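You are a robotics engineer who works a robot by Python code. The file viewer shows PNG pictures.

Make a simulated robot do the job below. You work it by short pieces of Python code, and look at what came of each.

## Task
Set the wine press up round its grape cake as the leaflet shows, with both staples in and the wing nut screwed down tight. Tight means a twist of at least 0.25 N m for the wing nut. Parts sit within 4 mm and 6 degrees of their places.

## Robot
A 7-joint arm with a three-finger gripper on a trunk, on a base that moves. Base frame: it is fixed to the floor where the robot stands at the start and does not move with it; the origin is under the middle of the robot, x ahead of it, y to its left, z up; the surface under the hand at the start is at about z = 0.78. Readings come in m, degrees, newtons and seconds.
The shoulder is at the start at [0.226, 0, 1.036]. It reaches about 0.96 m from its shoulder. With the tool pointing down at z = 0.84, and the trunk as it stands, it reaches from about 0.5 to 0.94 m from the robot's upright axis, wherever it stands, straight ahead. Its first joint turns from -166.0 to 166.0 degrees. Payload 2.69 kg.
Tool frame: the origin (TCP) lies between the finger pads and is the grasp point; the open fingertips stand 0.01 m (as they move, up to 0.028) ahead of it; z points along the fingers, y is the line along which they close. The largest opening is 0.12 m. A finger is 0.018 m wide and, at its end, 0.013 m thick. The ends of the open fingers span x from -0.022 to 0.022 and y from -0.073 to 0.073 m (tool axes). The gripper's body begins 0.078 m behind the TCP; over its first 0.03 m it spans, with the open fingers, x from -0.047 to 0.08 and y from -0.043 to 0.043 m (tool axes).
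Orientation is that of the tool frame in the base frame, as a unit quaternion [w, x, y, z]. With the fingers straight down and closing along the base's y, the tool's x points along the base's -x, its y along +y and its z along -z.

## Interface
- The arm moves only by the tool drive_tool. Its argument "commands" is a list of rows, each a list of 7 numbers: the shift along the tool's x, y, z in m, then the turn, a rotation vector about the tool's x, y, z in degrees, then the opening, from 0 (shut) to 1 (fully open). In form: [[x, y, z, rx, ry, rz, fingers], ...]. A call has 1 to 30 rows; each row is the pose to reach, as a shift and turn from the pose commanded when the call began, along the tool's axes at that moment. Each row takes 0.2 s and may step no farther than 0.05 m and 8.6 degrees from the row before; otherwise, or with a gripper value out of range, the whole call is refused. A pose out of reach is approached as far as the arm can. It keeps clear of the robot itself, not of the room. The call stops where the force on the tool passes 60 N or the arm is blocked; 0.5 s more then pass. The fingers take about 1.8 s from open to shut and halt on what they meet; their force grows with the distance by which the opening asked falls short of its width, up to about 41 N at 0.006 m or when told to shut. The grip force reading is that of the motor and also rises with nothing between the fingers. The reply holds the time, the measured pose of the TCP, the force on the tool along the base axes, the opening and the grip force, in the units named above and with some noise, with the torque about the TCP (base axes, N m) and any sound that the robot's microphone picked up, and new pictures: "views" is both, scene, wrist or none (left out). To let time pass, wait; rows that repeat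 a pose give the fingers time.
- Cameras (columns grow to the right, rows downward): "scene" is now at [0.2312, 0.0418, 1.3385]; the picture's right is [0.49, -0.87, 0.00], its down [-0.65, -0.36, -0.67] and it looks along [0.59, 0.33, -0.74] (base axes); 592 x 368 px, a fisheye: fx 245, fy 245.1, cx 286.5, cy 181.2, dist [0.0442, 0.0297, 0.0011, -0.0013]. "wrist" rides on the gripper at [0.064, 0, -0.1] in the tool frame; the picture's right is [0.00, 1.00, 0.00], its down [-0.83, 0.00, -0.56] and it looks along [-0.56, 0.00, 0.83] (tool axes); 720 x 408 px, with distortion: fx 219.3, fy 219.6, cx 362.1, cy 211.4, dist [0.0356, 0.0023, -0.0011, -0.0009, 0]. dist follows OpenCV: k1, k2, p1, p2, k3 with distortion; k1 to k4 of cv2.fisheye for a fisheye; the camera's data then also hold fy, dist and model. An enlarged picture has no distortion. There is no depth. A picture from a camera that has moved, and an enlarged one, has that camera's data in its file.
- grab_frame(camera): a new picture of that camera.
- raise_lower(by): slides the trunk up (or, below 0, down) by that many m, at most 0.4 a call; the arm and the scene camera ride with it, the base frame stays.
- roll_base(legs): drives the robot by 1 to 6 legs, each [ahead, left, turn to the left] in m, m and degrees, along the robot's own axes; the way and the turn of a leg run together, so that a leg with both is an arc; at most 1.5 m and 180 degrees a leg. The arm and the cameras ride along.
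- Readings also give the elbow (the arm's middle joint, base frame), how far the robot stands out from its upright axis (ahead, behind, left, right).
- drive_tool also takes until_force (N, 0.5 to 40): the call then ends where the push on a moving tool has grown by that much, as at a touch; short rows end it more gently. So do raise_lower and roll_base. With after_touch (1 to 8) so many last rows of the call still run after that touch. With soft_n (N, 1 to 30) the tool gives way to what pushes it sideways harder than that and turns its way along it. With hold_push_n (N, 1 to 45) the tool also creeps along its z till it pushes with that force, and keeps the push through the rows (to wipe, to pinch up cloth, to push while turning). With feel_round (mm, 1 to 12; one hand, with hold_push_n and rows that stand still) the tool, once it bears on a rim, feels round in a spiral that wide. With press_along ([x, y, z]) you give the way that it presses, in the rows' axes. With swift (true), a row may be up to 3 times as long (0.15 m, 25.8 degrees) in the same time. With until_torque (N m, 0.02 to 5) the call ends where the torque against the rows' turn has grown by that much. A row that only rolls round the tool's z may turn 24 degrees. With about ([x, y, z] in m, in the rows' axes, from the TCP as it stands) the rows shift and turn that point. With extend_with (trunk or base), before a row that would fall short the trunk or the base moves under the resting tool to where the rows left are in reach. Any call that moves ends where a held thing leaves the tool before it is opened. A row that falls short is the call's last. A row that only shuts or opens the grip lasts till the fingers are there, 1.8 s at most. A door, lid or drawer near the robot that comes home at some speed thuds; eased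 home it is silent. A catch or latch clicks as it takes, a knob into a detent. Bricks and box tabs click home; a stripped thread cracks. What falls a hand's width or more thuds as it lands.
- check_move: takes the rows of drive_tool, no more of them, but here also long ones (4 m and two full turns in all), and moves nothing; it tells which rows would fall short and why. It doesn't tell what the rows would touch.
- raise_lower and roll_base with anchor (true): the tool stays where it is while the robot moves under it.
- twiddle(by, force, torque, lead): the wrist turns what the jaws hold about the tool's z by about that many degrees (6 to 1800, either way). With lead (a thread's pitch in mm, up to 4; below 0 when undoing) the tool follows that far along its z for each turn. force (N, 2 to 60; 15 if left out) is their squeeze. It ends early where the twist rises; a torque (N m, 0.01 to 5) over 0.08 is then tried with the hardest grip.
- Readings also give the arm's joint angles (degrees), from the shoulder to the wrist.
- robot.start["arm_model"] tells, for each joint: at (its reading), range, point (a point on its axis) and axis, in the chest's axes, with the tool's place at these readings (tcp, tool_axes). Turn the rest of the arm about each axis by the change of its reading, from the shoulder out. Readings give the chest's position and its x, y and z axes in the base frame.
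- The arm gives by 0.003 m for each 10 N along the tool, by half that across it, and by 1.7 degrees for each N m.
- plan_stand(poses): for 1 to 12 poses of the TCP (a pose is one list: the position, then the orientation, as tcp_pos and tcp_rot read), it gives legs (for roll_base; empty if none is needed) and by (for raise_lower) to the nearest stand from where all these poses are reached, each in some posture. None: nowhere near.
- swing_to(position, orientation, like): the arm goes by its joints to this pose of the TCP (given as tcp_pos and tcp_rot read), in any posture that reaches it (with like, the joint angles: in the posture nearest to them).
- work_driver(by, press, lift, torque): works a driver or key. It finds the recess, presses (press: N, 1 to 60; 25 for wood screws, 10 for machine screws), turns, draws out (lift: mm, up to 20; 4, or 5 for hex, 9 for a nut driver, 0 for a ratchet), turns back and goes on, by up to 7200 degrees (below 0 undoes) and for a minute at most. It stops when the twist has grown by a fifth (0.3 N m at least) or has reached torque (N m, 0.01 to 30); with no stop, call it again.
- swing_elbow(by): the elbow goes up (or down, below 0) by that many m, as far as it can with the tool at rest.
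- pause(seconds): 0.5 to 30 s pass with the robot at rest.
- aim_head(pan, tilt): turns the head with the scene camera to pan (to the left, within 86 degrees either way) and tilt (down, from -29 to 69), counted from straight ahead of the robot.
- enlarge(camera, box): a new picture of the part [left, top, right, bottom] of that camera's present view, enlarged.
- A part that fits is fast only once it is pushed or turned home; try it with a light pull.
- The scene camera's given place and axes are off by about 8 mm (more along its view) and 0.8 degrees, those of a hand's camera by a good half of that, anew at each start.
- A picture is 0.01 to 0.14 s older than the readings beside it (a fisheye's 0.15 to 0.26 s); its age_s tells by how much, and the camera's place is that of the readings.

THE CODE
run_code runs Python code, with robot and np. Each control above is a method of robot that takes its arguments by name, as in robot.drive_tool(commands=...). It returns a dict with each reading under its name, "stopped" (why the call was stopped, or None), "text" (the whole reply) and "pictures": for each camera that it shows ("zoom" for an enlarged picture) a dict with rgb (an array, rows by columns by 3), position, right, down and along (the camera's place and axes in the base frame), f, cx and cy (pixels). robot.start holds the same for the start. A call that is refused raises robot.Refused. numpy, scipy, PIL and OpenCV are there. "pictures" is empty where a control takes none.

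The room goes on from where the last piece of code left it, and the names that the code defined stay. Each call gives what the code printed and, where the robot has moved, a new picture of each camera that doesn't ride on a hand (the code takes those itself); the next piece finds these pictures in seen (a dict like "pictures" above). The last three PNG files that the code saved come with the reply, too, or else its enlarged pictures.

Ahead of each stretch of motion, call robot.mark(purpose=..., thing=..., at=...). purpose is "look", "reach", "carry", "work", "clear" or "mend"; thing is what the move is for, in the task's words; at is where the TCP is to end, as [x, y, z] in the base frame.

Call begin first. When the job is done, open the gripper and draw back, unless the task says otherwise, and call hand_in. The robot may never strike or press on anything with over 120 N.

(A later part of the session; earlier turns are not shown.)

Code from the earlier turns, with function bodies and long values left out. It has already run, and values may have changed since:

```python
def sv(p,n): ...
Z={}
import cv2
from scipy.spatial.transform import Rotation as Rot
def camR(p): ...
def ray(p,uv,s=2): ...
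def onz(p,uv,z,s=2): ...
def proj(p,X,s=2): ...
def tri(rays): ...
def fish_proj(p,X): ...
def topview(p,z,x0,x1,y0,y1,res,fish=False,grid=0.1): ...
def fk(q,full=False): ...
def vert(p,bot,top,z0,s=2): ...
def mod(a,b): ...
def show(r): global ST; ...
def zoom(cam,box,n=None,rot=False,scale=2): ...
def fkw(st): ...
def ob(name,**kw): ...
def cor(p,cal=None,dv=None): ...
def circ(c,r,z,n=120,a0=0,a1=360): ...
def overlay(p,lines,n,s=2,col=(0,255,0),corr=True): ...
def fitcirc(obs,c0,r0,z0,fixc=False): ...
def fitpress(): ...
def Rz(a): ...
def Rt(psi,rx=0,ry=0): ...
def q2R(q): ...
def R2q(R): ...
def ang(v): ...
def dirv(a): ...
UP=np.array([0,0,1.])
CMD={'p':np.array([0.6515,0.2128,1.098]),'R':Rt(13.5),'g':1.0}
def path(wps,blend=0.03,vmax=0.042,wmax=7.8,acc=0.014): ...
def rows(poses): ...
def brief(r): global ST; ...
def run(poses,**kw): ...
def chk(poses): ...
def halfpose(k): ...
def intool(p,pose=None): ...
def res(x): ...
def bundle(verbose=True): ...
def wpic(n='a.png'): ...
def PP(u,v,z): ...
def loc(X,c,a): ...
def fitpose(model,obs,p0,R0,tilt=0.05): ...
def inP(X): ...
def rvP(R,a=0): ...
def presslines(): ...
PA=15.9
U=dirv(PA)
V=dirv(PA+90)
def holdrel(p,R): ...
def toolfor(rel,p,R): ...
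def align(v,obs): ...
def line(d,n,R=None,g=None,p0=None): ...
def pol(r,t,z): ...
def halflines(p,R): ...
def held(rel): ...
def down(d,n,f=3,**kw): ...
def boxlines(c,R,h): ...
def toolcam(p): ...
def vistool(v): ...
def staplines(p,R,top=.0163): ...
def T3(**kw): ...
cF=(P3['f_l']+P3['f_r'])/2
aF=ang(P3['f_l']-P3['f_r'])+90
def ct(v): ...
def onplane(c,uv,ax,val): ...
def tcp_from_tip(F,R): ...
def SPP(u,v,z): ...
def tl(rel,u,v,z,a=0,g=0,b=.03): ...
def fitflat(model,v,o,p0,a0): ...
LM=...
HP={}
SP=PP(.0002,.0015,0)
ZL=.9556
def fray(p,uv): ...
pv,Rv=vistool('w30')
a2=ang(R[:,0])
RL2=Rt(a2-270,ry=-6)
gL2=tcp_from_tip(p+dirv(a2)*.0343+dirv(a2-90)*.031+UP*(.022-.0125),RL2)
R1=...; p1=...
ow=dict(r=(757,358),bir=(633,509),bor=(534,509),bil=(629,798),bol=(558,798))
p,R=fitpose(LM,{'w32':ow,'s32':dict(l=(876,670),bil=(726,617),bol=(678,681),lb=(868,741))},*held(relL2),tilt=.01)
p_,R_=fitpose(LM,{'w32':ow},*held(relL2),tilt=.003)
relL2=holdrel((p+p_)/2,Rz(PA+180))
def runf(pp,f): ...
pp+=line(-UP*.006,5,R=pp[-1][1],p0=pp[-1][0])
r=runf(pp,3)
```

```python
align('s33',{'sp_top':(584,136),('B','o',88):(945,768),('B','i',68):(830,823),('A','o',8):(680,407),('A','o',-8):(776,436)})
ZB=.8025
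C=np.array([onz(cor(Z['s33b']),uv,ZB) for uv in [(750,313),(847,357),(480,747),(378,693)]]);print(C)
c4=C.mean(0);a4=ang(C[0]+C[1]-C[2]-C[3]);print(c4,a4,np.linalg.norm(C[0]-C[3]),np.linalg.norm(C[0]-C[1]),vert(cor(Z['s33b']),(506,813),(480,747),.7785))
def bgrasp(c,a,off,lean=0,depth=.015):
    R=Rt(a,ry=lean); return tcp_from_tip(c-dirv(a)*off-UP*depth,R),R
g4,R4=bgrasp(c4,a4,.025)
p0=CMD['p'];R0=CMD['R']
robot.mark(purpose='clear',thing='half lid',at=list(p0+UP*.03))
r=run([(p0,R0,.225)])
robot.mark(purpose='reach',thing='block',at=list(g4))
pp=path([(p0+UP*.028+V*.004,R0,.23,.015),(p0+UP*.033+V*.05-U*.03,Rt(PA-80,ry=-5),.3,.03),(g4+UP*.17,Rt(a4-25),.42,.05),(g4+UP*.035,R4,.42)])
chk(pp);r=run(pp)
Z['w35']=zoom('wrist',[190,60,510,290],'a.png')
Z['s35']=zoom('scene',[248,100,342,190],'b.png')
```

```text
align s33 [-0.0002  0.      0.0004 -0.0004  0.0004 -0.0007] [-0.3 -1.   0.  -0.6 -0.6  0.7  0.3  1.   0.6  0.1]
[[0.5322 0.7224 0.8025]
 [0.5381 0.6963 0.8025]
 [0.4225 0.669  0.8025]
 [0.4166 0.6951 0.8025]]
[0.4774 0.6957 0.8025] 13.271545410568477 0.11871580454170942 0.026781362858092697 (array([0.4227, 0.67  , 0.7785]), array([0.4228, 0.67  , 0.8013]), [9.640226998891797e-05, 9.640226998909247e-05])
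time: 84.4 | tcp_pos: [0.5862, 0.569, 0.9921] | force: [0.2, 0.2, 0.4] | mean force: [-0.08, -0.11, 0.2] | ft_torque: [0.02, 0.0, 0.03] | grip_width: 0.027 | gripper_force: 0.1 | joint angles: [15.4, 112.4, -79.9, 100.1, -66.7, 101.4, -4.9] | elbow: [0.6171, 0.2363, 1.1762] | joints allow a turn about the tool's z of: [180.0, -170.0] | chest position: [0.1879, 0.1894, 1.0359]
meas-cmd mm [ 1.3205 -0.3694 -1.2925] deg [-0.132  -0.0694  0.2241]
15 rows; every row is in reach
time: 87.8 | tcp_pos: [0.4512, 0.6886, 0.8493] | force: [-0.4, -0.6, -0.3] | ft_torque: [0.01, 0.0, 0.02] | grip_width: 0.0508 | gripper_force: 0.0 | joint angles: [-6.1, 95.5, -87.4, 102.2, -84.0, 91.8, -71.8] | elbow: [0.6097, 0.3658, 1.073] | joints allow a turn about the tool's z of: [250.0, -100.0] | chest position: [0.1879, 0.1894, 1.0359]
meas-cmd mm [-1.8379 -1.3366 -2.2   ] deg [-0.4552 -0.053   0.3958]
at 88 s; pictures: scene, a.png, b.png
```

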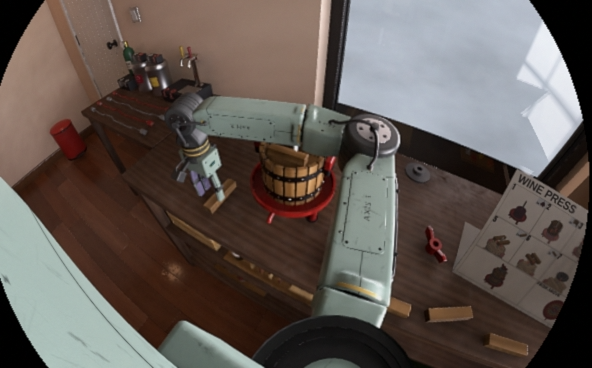

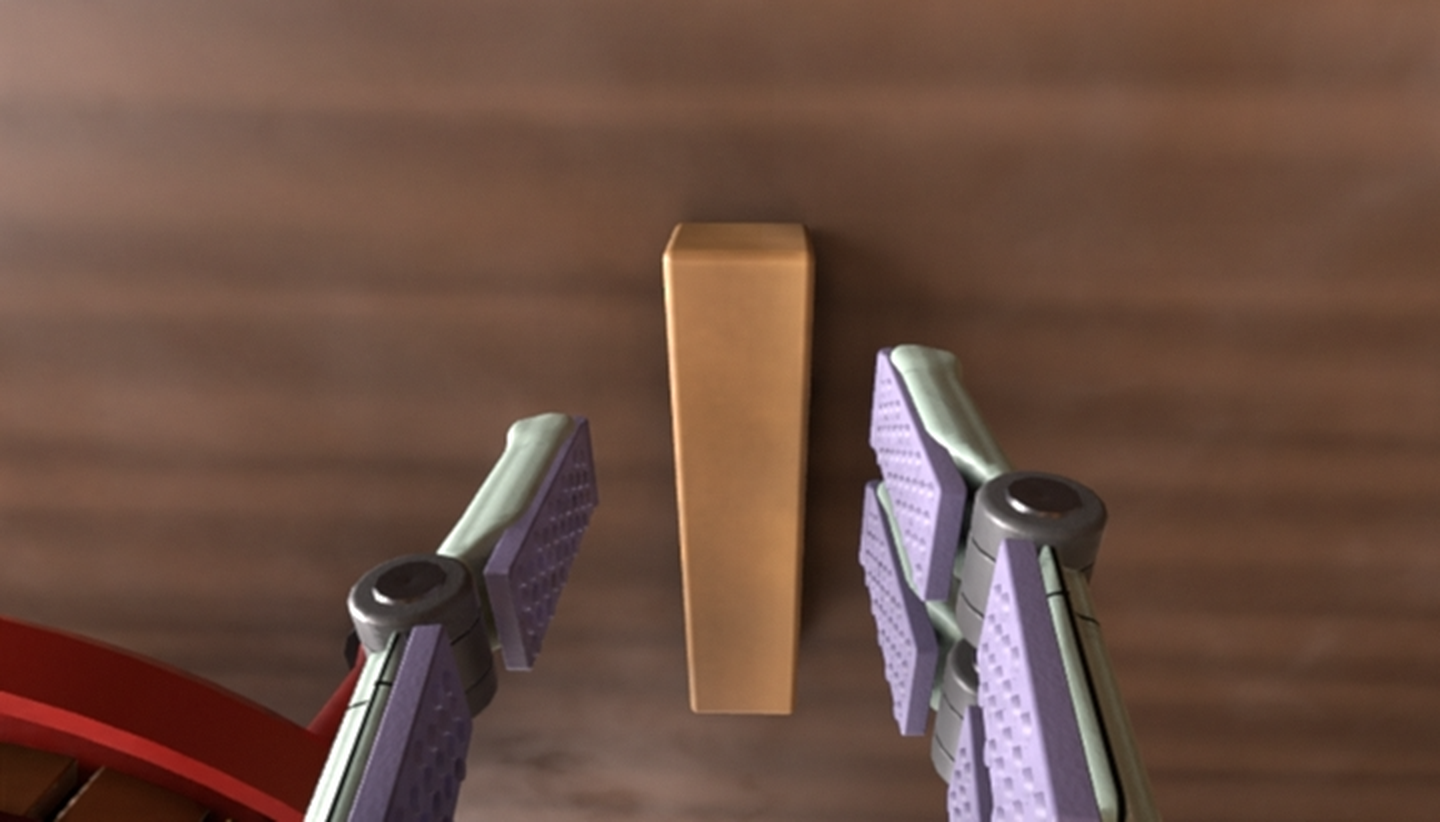

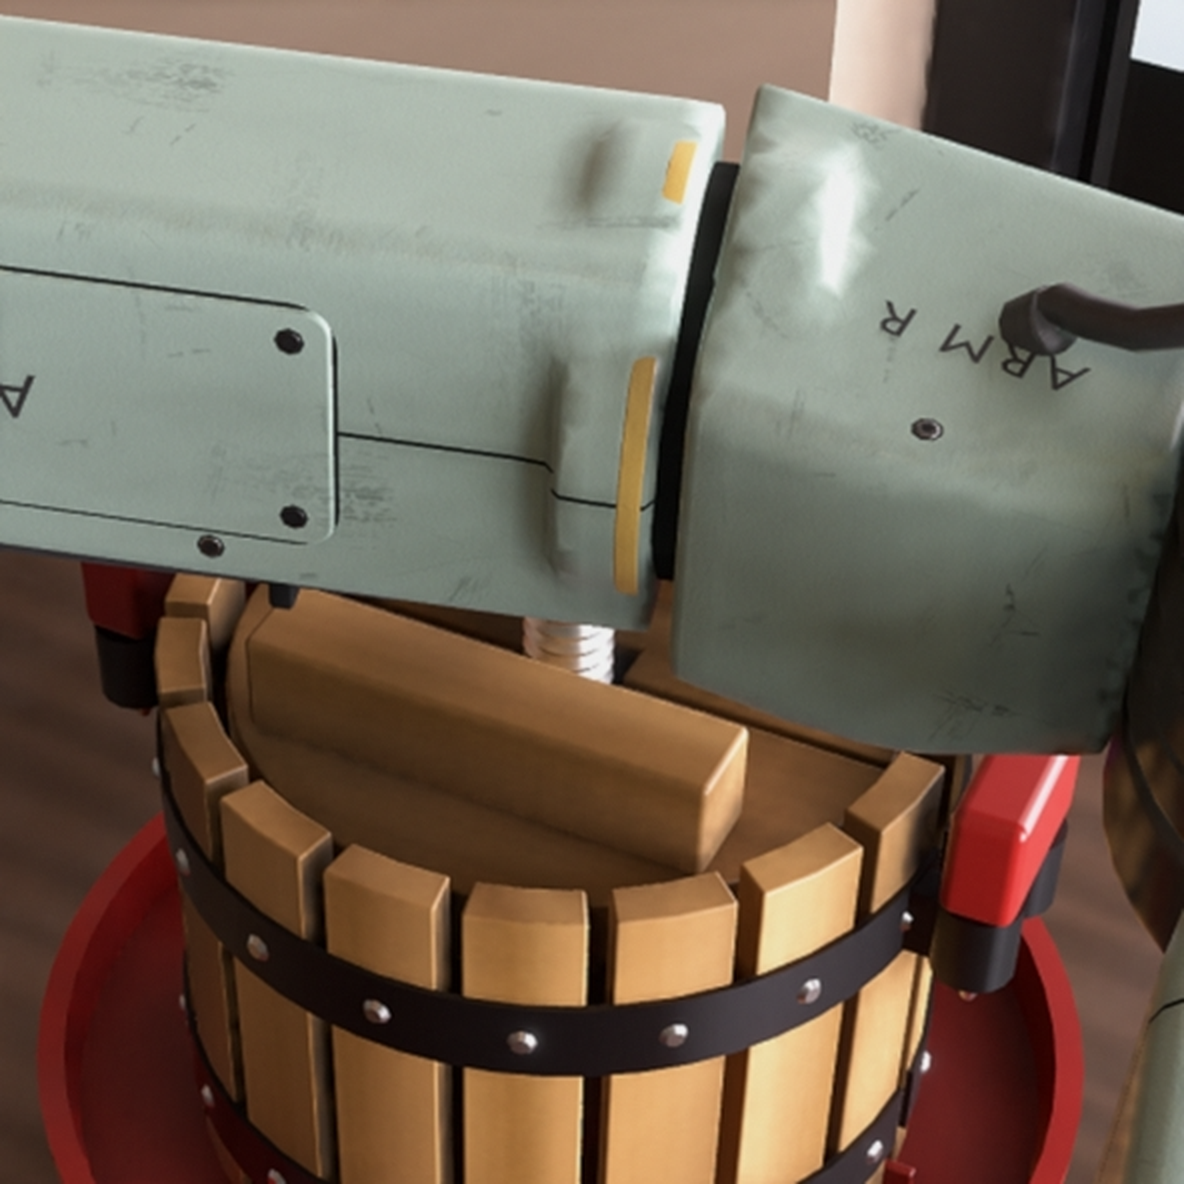

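```python
def armpts(st):
    _,_,pts=fk(st['joint angles'],True);C=np.array(st['chest axes']).T;return [C@q+st['chest position'] for q in pts]
pts=armpts(ST);D=np.linspace(pts[4],pts[5],50);print('forearm to spindle',np.linalg.norm(D[:,:2]-SP[:2],axis=1).min(),D[:,2].min())
BM=dict(nr=(-.0596,-.0138,0),nl=(-.0596,.0138,0),fl=(.0596,.0138,0),fr=(.0596,-.0138,0))
def blockfit(v,o,c,a):
    p,a=fitflat(BM,v,o,np.array([c[0],c[1],ZB-.0005]),a); pv,Rv=vistool(v)
    print('block',p,a,'tool',pv,CMD['p']); return p+UP*.0005,a,pv,Rv
c4,a4,pv,Rv=blockfit('w35',dict(nr=(662,257),nl=(816,257),fl=(793,715),fr=(690,714)),c4,a4)
CMD['p']=pv
g4,R4=bgrasp(c4,a4,.025)
assert np.linalg.norm(g4+UP*.035-pv)<.007
r=run(path([(g4,R4,.33)],acc=.008)+[(g4,R4,0)])
assert .024<r['grip_width']<.032
rel=holdrel(c4,Rz(a4))
Z1=.9772+.024
robot.mark(purpose='carry',thing='block',at=list(tl(rel,0,.031,Z1)[0]))
pp=path([(g4+UP*.225,R4,0,.06),tl(rel,-.02,.06,Z1+.03,b=.03),tl(rel,0,.033,Z1+.012)],acc=.009)
chk(pp);r=run(pp)
Z['w37']=zoom('wrist',[130,0,490,280],'a.png')
Z['s37']=zoom('scene',[248,100,342,190],'b.png')
```

```text
forearm to spindle 0.07511710961333472 1.0784070225187297
res [ 1.4 -1.3 -1.9  0.5  0.3  0.7 -0.   0.3]
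block [0.4778 0.6949 0.802 ] 13.206231360076943 tool [0.4506 0.6879 0.8499] [0.453  0.6899 0.8515]
time: 89.9 | tcp_pos: [0.4544, 0.6897, 0.8151] | force: [0.5, -0.1, 1.1] | ft_torque: [0.02, -0.02, 0.01] | grip_width: 0.028 | gripper_force: 38.5 | joint angles: [-5.9, 93.2, -90.3, 102.2, -86.9, 89.4, -72.2] | elbow: [0.6143, 0.3661, 1.057] | joints allow a turn about the tool's z of: [240.0, -100.0] | chest position: [0.1879, 0.1894, 1.0359]
meas-cmd mm [ 0.9573  0.4893 -1.4   ] deg [-0.4553 -0.0527  0.4611]
15 rows; every row is in reach
time: 93.3 | tcp_pos: [0.5967, 0.5719, 1.0309] | force: [0.1, -1.2, -0.1] | ft_torque: [0.02, 0.05, 0.0] | grip_width: 0.028 | gripper_force: 41.2 | joint angles: [16.9, 109.4, -72.3, 97.5, -68.0, 103.9, -96.4] | elbow: [0.6225, 0.2253, 1.1661] | joints allow a turn about the tool's z of: [270.0, -80.0] | chest position: [0.1879, 0.1893, 1.036]
meas-cmd mm [ 2.5028 -0.7859  3.7   ] deg [ 0.1294 -0.0977  0.1981]
at 93 s; pictures: scene, a.png, b.png
```

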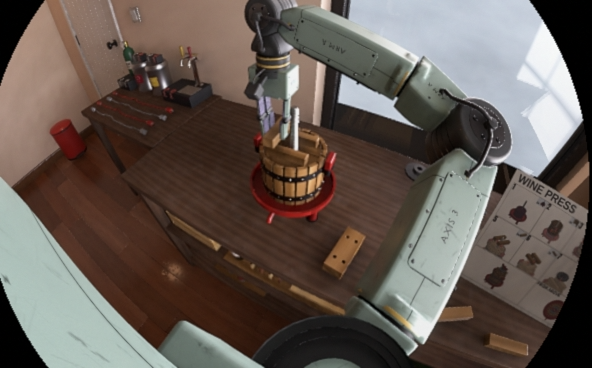

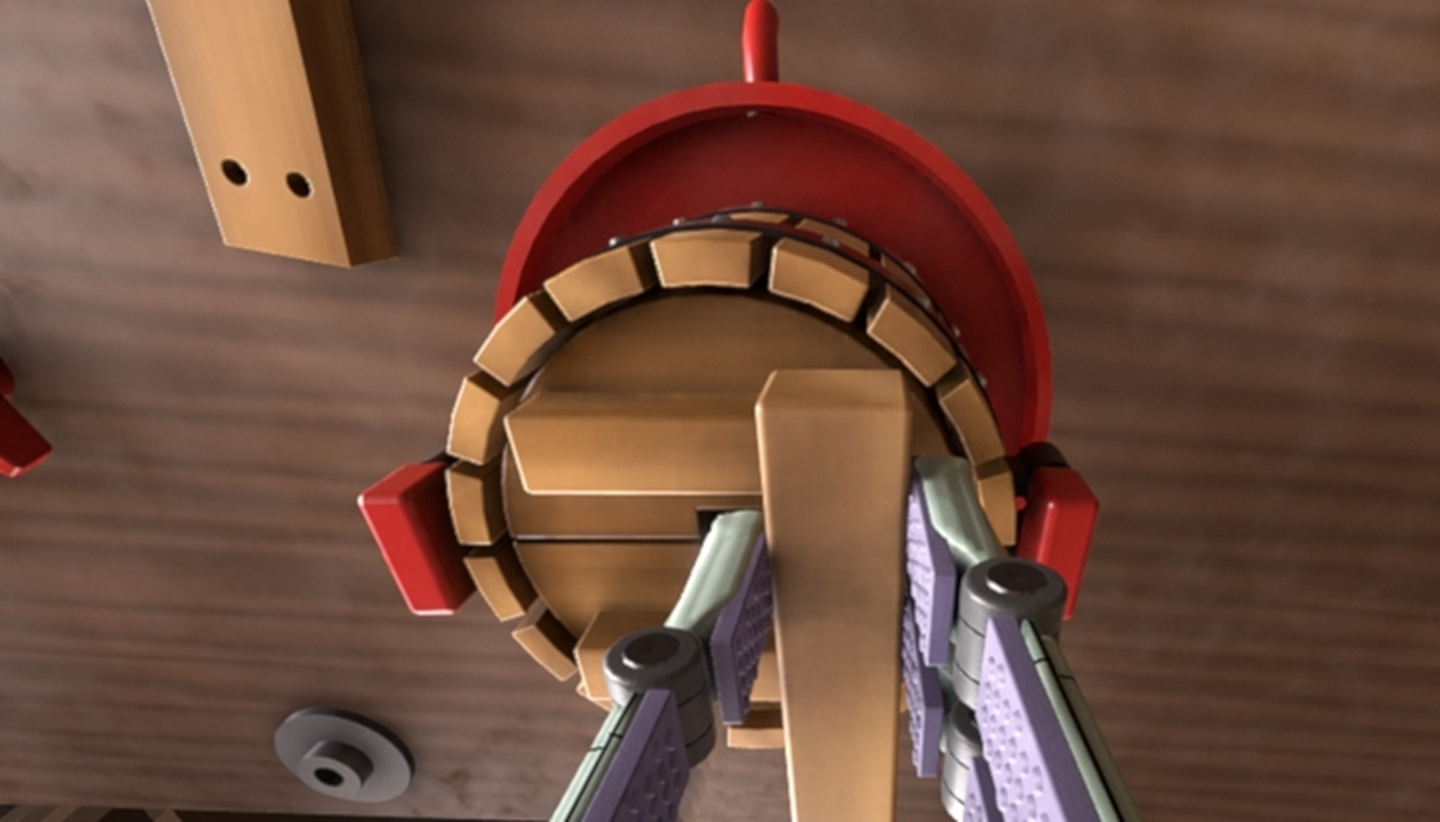

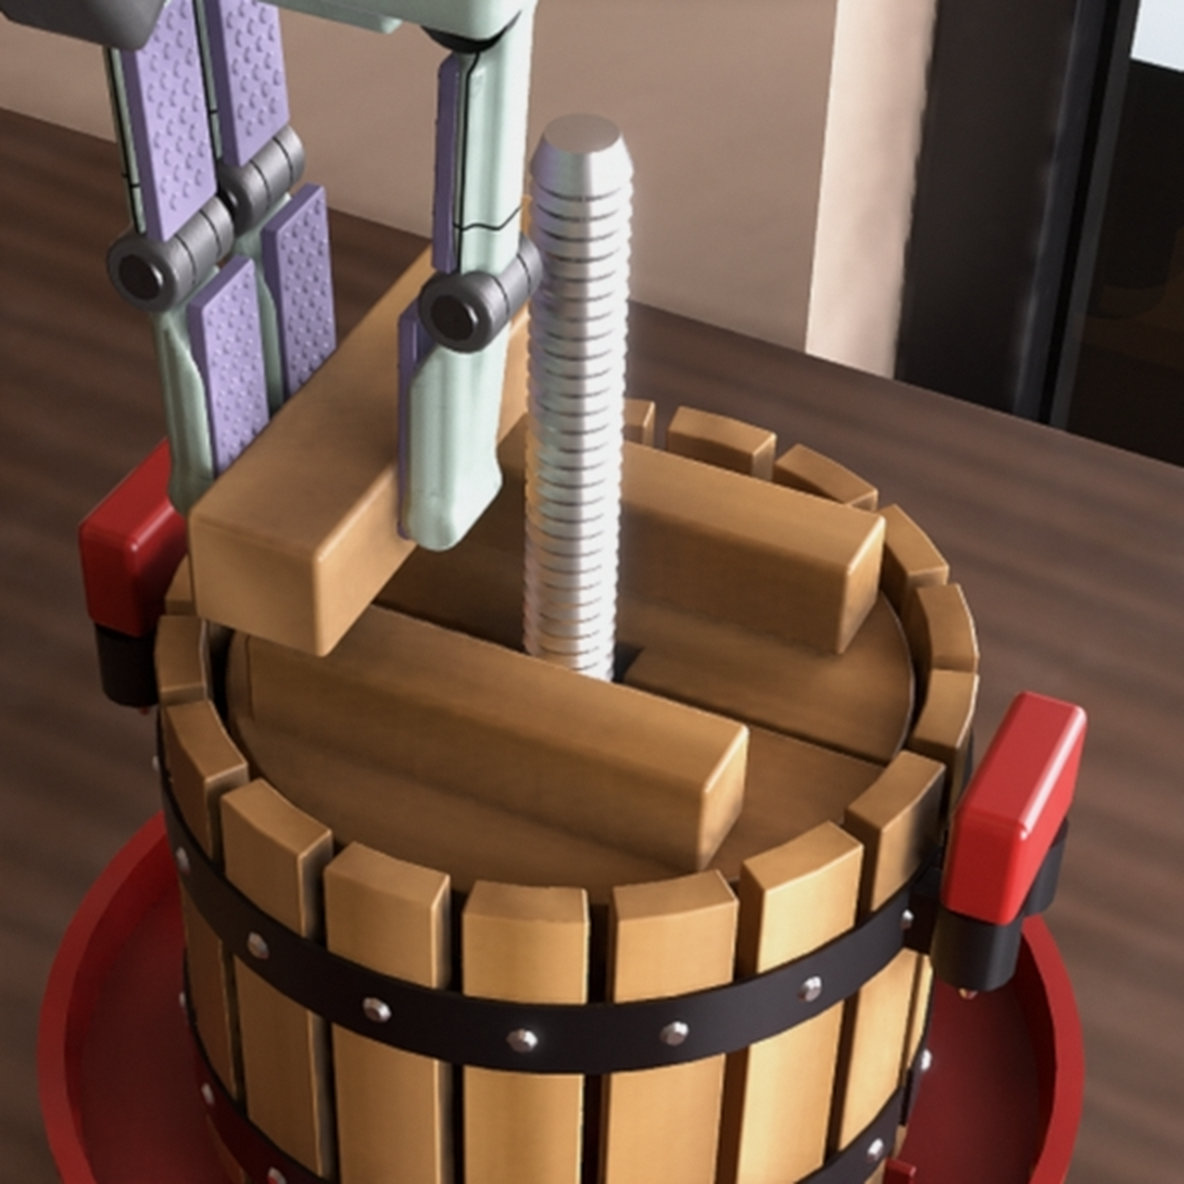

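```python
for k in list(BM): BM[k+'b']=(BM[k][0],BM[k][1],-.0235)
SREF={'sp_top':(584,136),('B','o',88):(945,768),('B','i',68):(830,823),('A','o',8):(680,407),('A','o',-8):(776,436)}
def salign(v,ref='s33',patches=((900,680,1100,1020),(70,560,170,720),(340,980,860,1080))):
    # same zoom box as the reference: carry the reference's pixels over by the picture's shift
    g=lambda k: cv2.resize(cv2.cvtColor(Z[k]['rgb'],cv2.COLOR_RGB2GRAY),None,fx=2,fy=2,interpolation=cv2.INTER_CUBIC).astype(np.float32)
    A,B=g(ref),g(v);sh=[]
    for x0,y0,x1,y1 in patches:
        m=cv2.matchTemplate(B[y0-12:y1+12,x0-12:x1+12],A[y0:y1,x0:x1],cv2.TM_CCOEFF_NORMED);_,sc,_,l=cv2.minMaxLoc(m)
        if sc>.85: sh.append((l[0]-12,l[1]-12))
    d=np.median(sh,0);print('shift',sh);align(v,{k:np.array(uv)+d for k,uv in SREF.items()})
salign('s37')
align('w37',{('B','o',8):(650,243),('B','i',8):(662,287),('B','i',-8):(749,288),('B','i',-12):(769,291),('B','i',-28):(851,324),('B','i',-32):(866,330),('B','i',-48):(927,389),('B','i',28):(570,323),('B','o',28):(543,285),('B','o',48):(473,359),('B','i',48):(507,387),('B','o',68):(447,452),('B','o',88):(460,543),'plate':(328,777),'h_fl':(350,268),'h_fr':(223,245)})
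def inS(X): return Rz(PA).T@(np.array(X)-SP)
ow=dict(nr=(755,407),nl=(911,407),nrb=(774,370),nlb=(903,370))
p,R=fitpose(BM,{'w37':ow,'s37':dict(nl=(188,519),nr=(319,561),nrb=(321,658),nlb=(197,614))},*held(rel),tilt=.003);print(inS(p),rvP(R))
pv,Rv=vistool('w37');print('by grasp',inS(pv+Rv@rel[0]),rvP(Rv@rel[1]),inS(held(rel)[0]))
zz=(pv+Rv@rel[0])[2];print([inS(onz(cor(Z['w37']),uv,zz-.0007)) for uv in [(755,407),(911,407),(789,821),(891,821)]])
print('lid2',[inS(onz(cor(Z['w37']),uv,z)) for uv,z in [((696,507),.955),((503,418),.977),((525,495),.977)]],'spout',inS(onz(cor(Z['w37']),(760,40),.834)))
```

```text
shift [(1, -2), (0, -1), (0, -2)]
align s37 [-0.0003 -0.      0.0003 -0.0007  0.0009 -0.0007] [-0.3 -1.1  0.  -0.6 -0.6  0.7  0.3  1.   0.6  0.1]
align w37 [-0.0007 -0.0003  0.0012  0.0007 -0.0014  0.0024] [ 0.7  0.9  0.3 -1.1 -0.9 -1.4  0.3 -0.3 -1.1 -1.2  1.4  3.1  0.5 -0.6 -1.  -2.1  0.5  0.3  0.2  2.  -0.9 -1.4 -0.2  0.9 -0.5  0.4  0.7  0.9 -0.6  0.8  1.2
  0.1]
res [ 1.1 -2.7  4.5 -1.  -1.7 -0.4  5.7  1.1 -0.3 -6.9  6.9 -4.7 10.1  2.9  0.4  2.6  0.8  0.1]
[-0.0011  0.0327  1.0178] [ 0.1336 -0.0273 -0.0904]
by grasp [0.0007 0.033  1.0179] [ 0.1256 -0.2608  0.3344] [-0.      0.033   1.0132]
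[array([-0.06  ,  0.0187,  1.0172]), array([-0.0603,  0.0459,  1.0172]), array([0.0505, 0.0183, 1.0172]), array([0.0502, 0.0456, 1.0172])]
lid2 [array([-0.0119, -0.0113,  0.955 ]), array([-0.0448, -0.0479,  0.977 ]), array([-0.0252, -0.0482,  0.977 ])] spout [-0.13    0.0009  0.834 ]
at 93 s; pictures: none, as the robot has not moved
```

```python
CMD['p']=pv
rel=holdrel(SPP(-.0003,.0323,1.0179),Rz(PA-.1))
def setdown(rel,u,v,z,a=0):
    pp=path([tl(rel,u,v,z+.007,a,b=.004),tl(rel,u,v,z+.003,a)],vmax=.006,acc=.004)
    pp+=line(-UP*.0065,5,R=pp[-1][1],p0=pp[-1][0])
    r=runf(pp,3);print(inS(held(rel)[0]));return r
r=setdown(rel,0,.031,Z1)
Z['w38']=zoom('wrist',[130,0,490,280])
Z['s38']=zoom('scene',[248,100,342,190]);salign('s38')
BH=np.array([.06,.014,.012])
def blk(u,v,z,a): return boxlines(SPP(u,v,z-.012),Rz(PA+a),BH)
overlay(Z['s38'],blk(0,.031,Z1,0),'b.png');overlay(Z['w38'],blk(0,.031,Z1,0)+halflines(HP['B'][:3],Rz(HP['B'][3]))[::2],'a.png')
Z['s38b']=zoom('scene',[420,285,540,366],'c.png')
```

```text
time: 95.1 | tcp_pos: [0.5984, 0.5707, 1.0144] | force: [0.1, -0.4, 0.0] | ft_torque: [0.01, 0.04, -0.03] | grip_width: 0.028 | gripper_force: 41.4 | joint angles: [17.5, 108.1, -73.2, 99.0, -69.2, 102.8, -96.1] | elbow: [0.6262, 0.2209, 1.1598] | joints allow a turn about the tool's z of: [270.0, -80.0] | chest position: [0.1878, 0.1894, 1.036] | stopped in row 6: the force on the tool changed by as much as was asked; the commanded pose now lies on the row's line, as far along as the tool got
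STOPPED stopped in row 6: the force on the tool changed by as much as was asked; the commanded pose now lies on the row's line, as far along as the tool got
meas-cmd mm [0. 0. 0.] deg [ 0.1294 -0.0977  0.1981]
[-0.     0.031  1.002]
shift [(0, 1), (1, 1), (0, 0)]
align s38 [-0.0002  0.0001  0.0004 -0.0003  0.0003 -0.0007] [-0.2 -0.9 -0.  -0.6 -0.6  0.7  0.3  0.9  0.6  0.1]
at 95 s; pictures: scene, b.png, a.png, c.png
```

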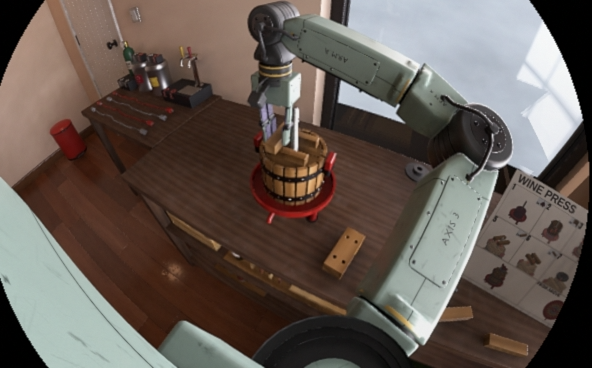

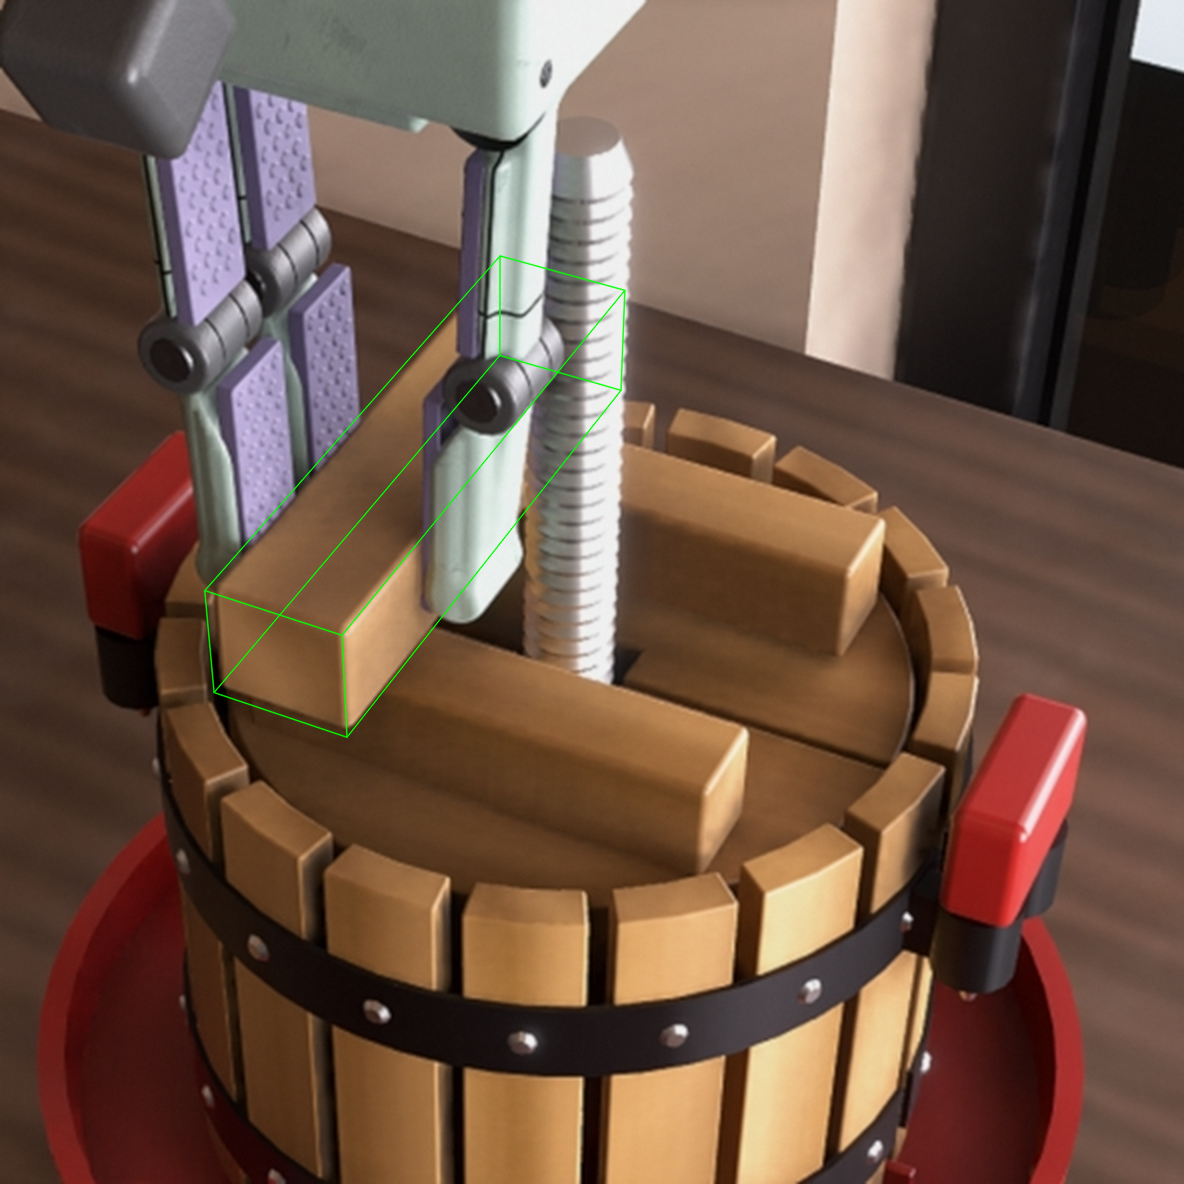

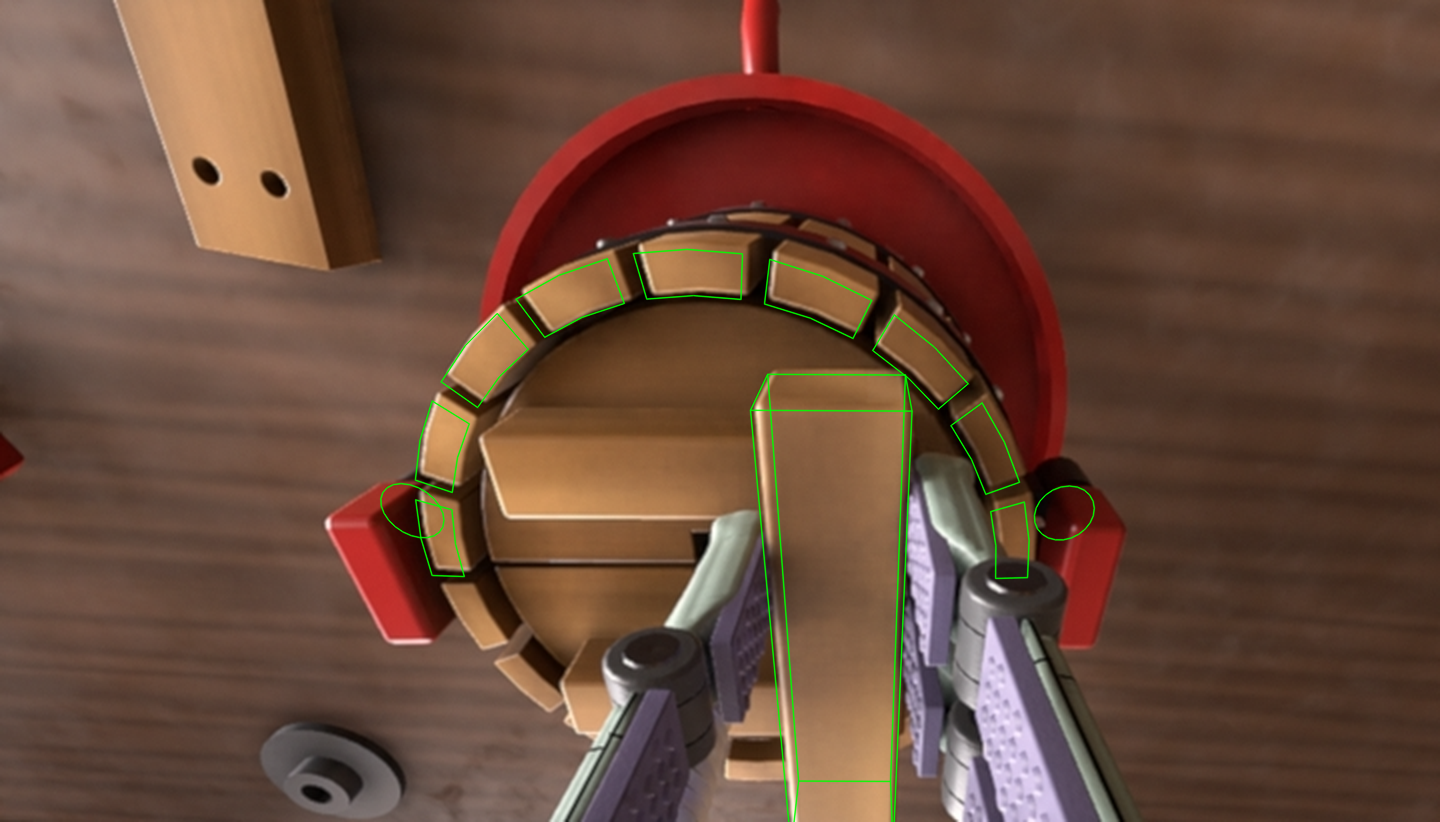

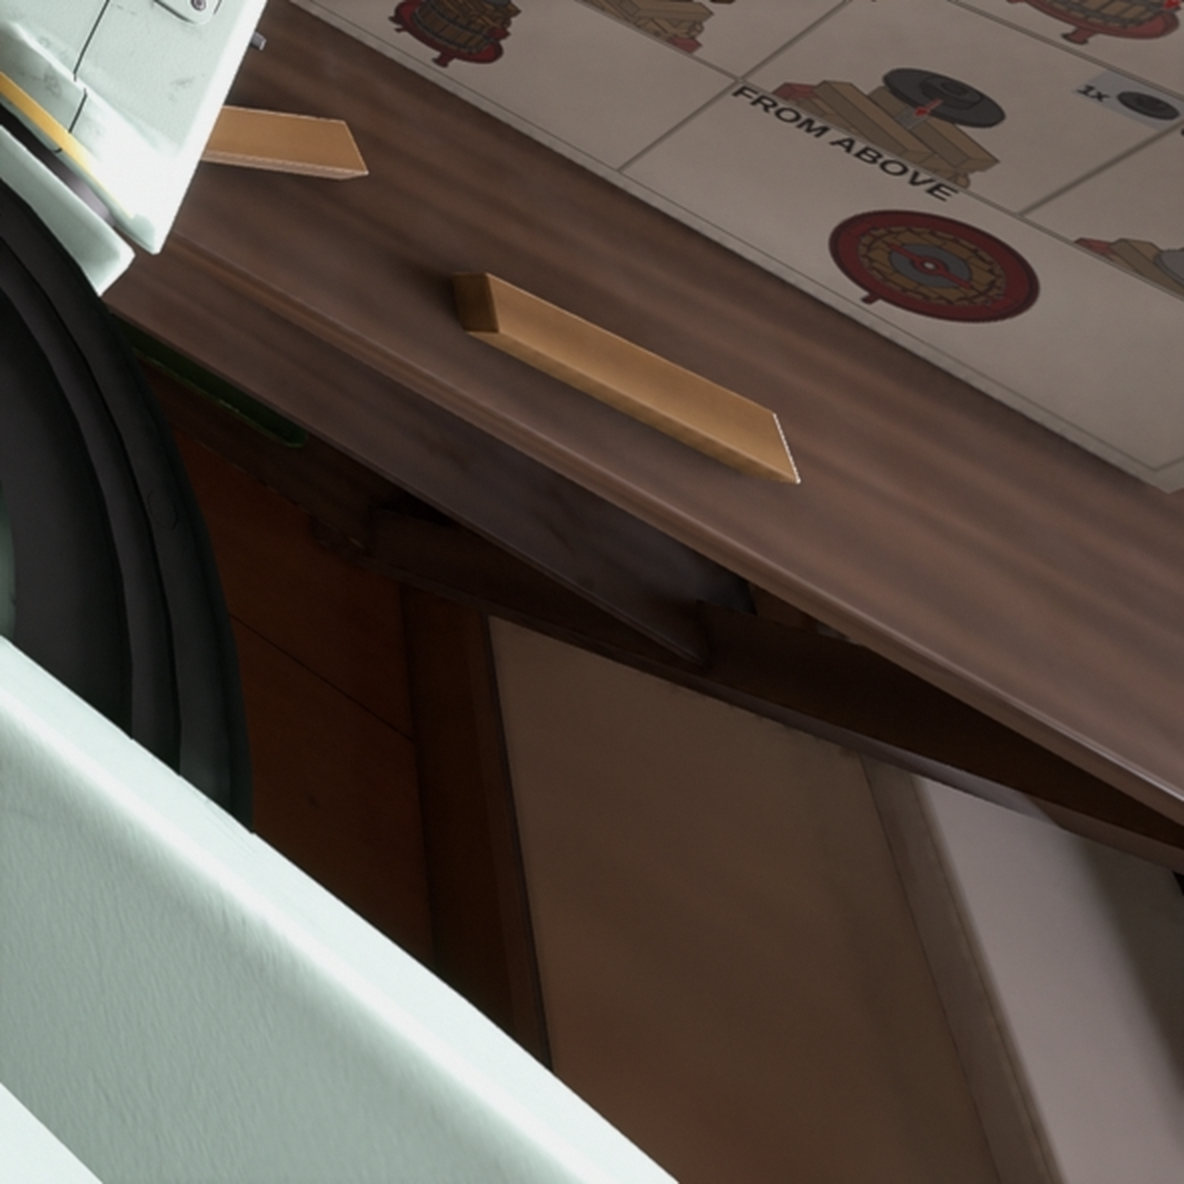

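```python
def bl(v,L):
    C=np.array([onz(cor(Z[v]),uv,ZB) for uv in L]);return C.mean(0),ang(C[1]+C[2]-C[0]-C[3])
c2,a2=bl('w_blk',[(1348,338),(880,617),(825,536),(1301,236)]);c1,a1=bl('w_blk',[(588,495),(122,613),(82,514),(559,394)]);c3,a3=bl('s8b',[(444,653),(982,928),(965,1053),(414,759)])
print(c1,a1,c2,a2,c3,a3)
g2,R2=bgrasp(c2,a2,.0375)
p0=CMD['p']-UP*.0004;R0=CMD['R']
robot.mark(purpose='clear',thing='block',at=list(p0+UP*.03))
r=run([(p0,R0,.3)])
robot.mark(purpose='reach',thing='block',at=list(g2))
pp=path([(p0+UP*.03-U*.003,R0,.3,.015),(p0+UP*.035-U*.045-V*.015,Rt(PA-5),.32,.02),(np.array([.60,.30,1.03]),Rt(-20),.42,.08),(g2+UP*.10,R2,.42,.05),(g2+UP*.035,R2,.42)])
chk(pp);r=run(pp)
Z['w40']=zoom('wrist',[190,80,510,310],'a.png')
Z['s40']=zoom('scene',[248,100,342,190]);salign('s40');overlay(Z['s40'],blk(0,.031,Z1,0),'b.png')
```

```text
[ 0.6107 -0.1449  0.8025] -75.18425915094086 [0.5941 0.0284 0.8025] -54.3268152902134 [0.5261 0.1791 0.8025] -76.4542423811834
time: 95.7 | tcp_pos: [0.5985, 0.5706, 1.0144] | force: [-0.4, 0.8, -0.8] | ft_torque: [-0.03, 0.01, 0.03] | grip_width: 0.0358 | gripper_force: 0.2 | joint angles: [17.5, 108.0, -73.2, 99.0, -69.2, 102.8, -96.1] | elbow: [0.6262, 0.2209, 1.1598] | joints allow a turn about the tool's z of: [270.0, -80.0] | chest position: [0.1879, 0.1894, 1.036]
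meas-cmd mm [ 3.0078 -0.8532 -1.0721] deg [ 0.1294 -0.0977  0.1981]
19 rows; every row is in reach
time: 99.8 | tcp_pos: [0.5797, 0.0596, 0.8508] | force: [-0.3, -1.6, 0.3] | ft_torque: [0.02, -0.01, 0.0] | grip_width: 0.0495 | gripper_force: 0.0 | joint angles: [109.4, 95.0, -82.9, 136.0, -81.6, 91.0, -85.9] | elbow: [0.2815, -0.1451, 1.0705] | joints allow a turn about the tool's z of: [190.0, -80.0] | chest position: [0.1879, 0.1893, 1.0359]
meas-cmd mm [ 7.4837  0.7467 -0.7   ] deg [-0.055  -0.3582  0.5817]
shift [(0, 0), (0, 0), (0, 0)]
align s40 [-0.0002  0.      0.0004 -0.0004  0.0005 -0.0007] [-0.3 -1.  -0.  -0.6 -0.6  0.7  0.3  1.   0.6  0.1]
at 100 s; pictures: scene, a.png, b.png
```

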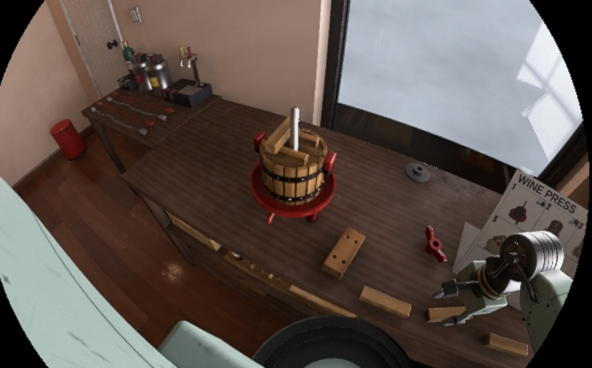

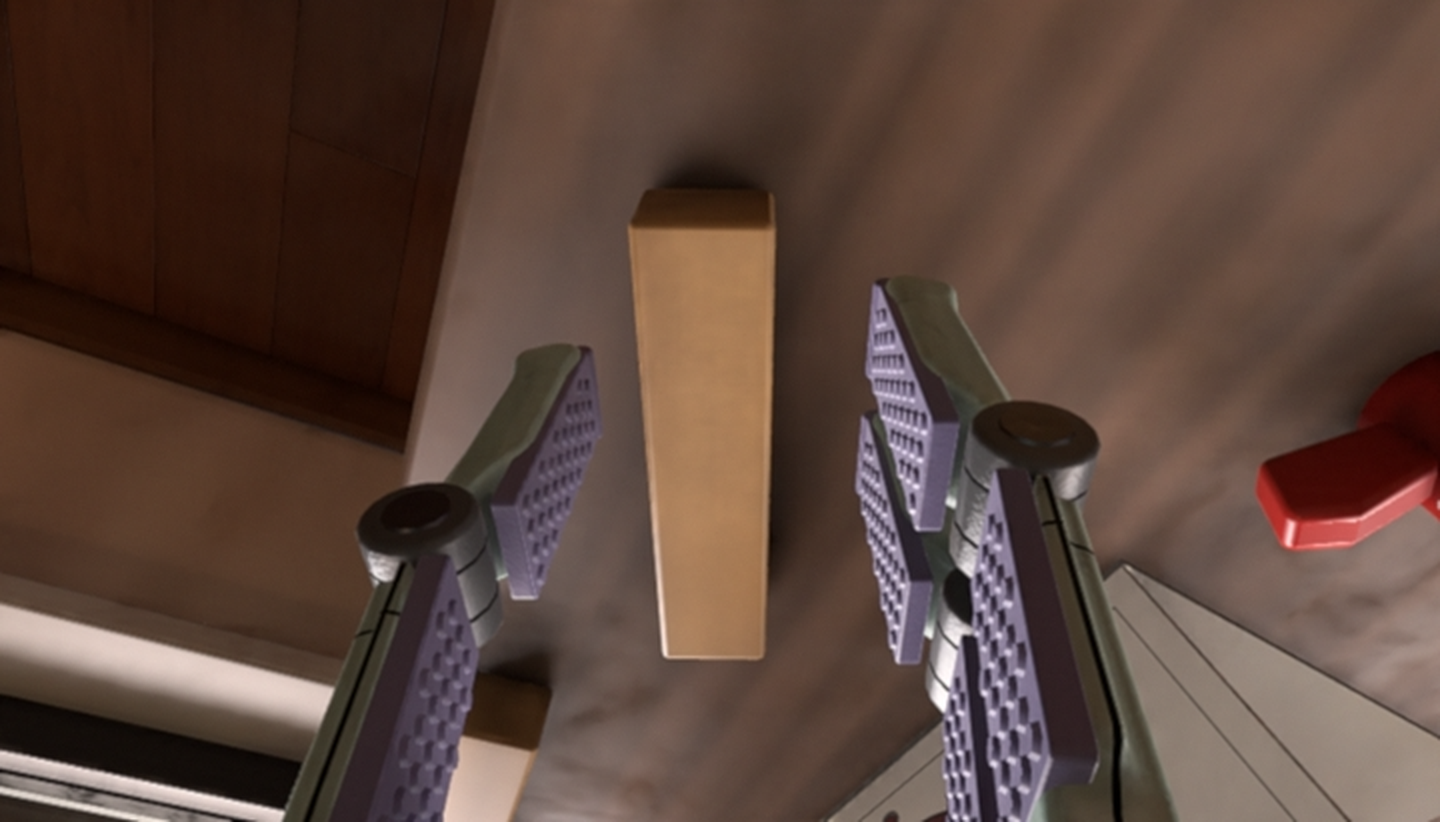

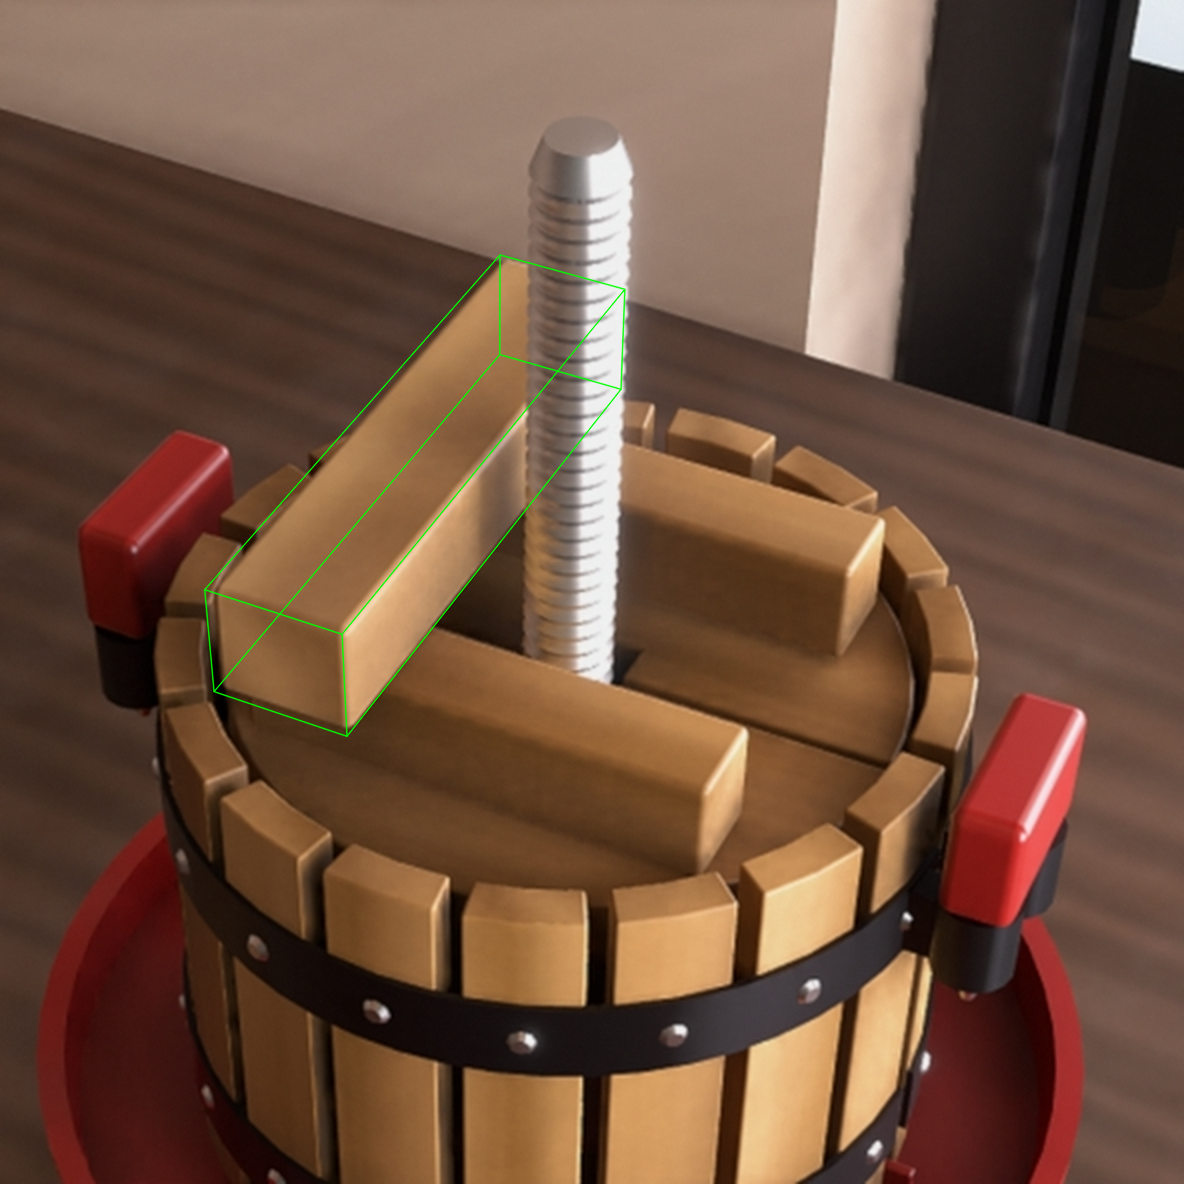

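```python
CMD['R']=Rz(.3)@CMD['R']
c2,a2,pv,Rv=blockfit('w40',dict(nr=(627,227),nl=(777,227),fl=(765,660),fr=(662,660)),c2,a2)
CMD['p']=pv
g2,R2=bgrasp(c2,a2,.0375)
assert np.linalg.norm(g2+UP*.035-pv)<.01
r=run(path([(g2+UP*.02,R2,.4,.008),(g2,R2,.33)],acc=.008)+[(g2,R2,0)])
assert .024<r['grip_width']<.032
rel=holdrel(c2,Rz(a2))
robot.mark(purpose='carry',thing='block',at=list(tl(rel,0,-.031,Z1)[0]))
pp=path([(g2+UP*.07,R2,0,.05),(np.array([.61,.30,1.05]),Rt(-5),0,.08),tl(rel,-.005,-.07,Z1+.03,b=.03),tl(rel,-.002,-.034,Z1+.012)],acc=.009)
chk(pp);r=run(pp)
Z['w42']=zoom('wrist',[220,10,580,300],'a.png')
Z['s42']=zoom('scene',[248,100,342,190],'b.png')
```

```text
res [ 2.  -1.7 -2.6  0.3 -0.9  1.4  1.3  0.6]
block [0.5951 0.0272 0.802 ] -54.464068198304645 tool [0.5792 0.0597 0.8508] [0.5722 0.0589 0.8515]
time: 101.9 | tcp_pos: [0.5751, 0.0576, 0.8144] | force: [0.1, -0.4, -0.7] | ft_torque: [-0.01, -0.04, 0.05] | grip_width: 0.0281 | gripper_force: 37.1 | joint angles: [110.6, 92.8, -88.4, 137.4, -87.1, 88.7, -85.6] | elbow: [0.2724, -0.1481, 1.0551] | joints allow a turn about the tool's z of: [260.0, -80.0] | chest position: [0.1879, 0.1894, 1.0359]
meas-cmd mm [ 1.842  -0.1656 -2.1   ] deg [-0.0554 -0.3581  0.2065]
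18 rows; every row is in reach
time: 105.9 | tcp_pos: [0.5968, 0.5032, 1.0249] | force: [0.1, 0.8, 0.2] | ft_torque: [-0.02, -0.02, 0.01] | grip_width: 0.0281 | gripper_force: 40.8 | joint angles: [30.0, 112.1, -71.0, 107.5, -62.9, 100.2, -99.1] | elbow: [0.6105, 0.1509, 1.1811] | joints allow a turn about the tool's z of: [270.0, -80.0] | chest position: [0.1879, 0.1894, 1.0359]
meas-cmd mm [-1.8072 -1.0768 -2.3   ] deg [-0.1135 -0.0158  0.3116]
at 106 s; pictures: scene, a.png, b.png
```

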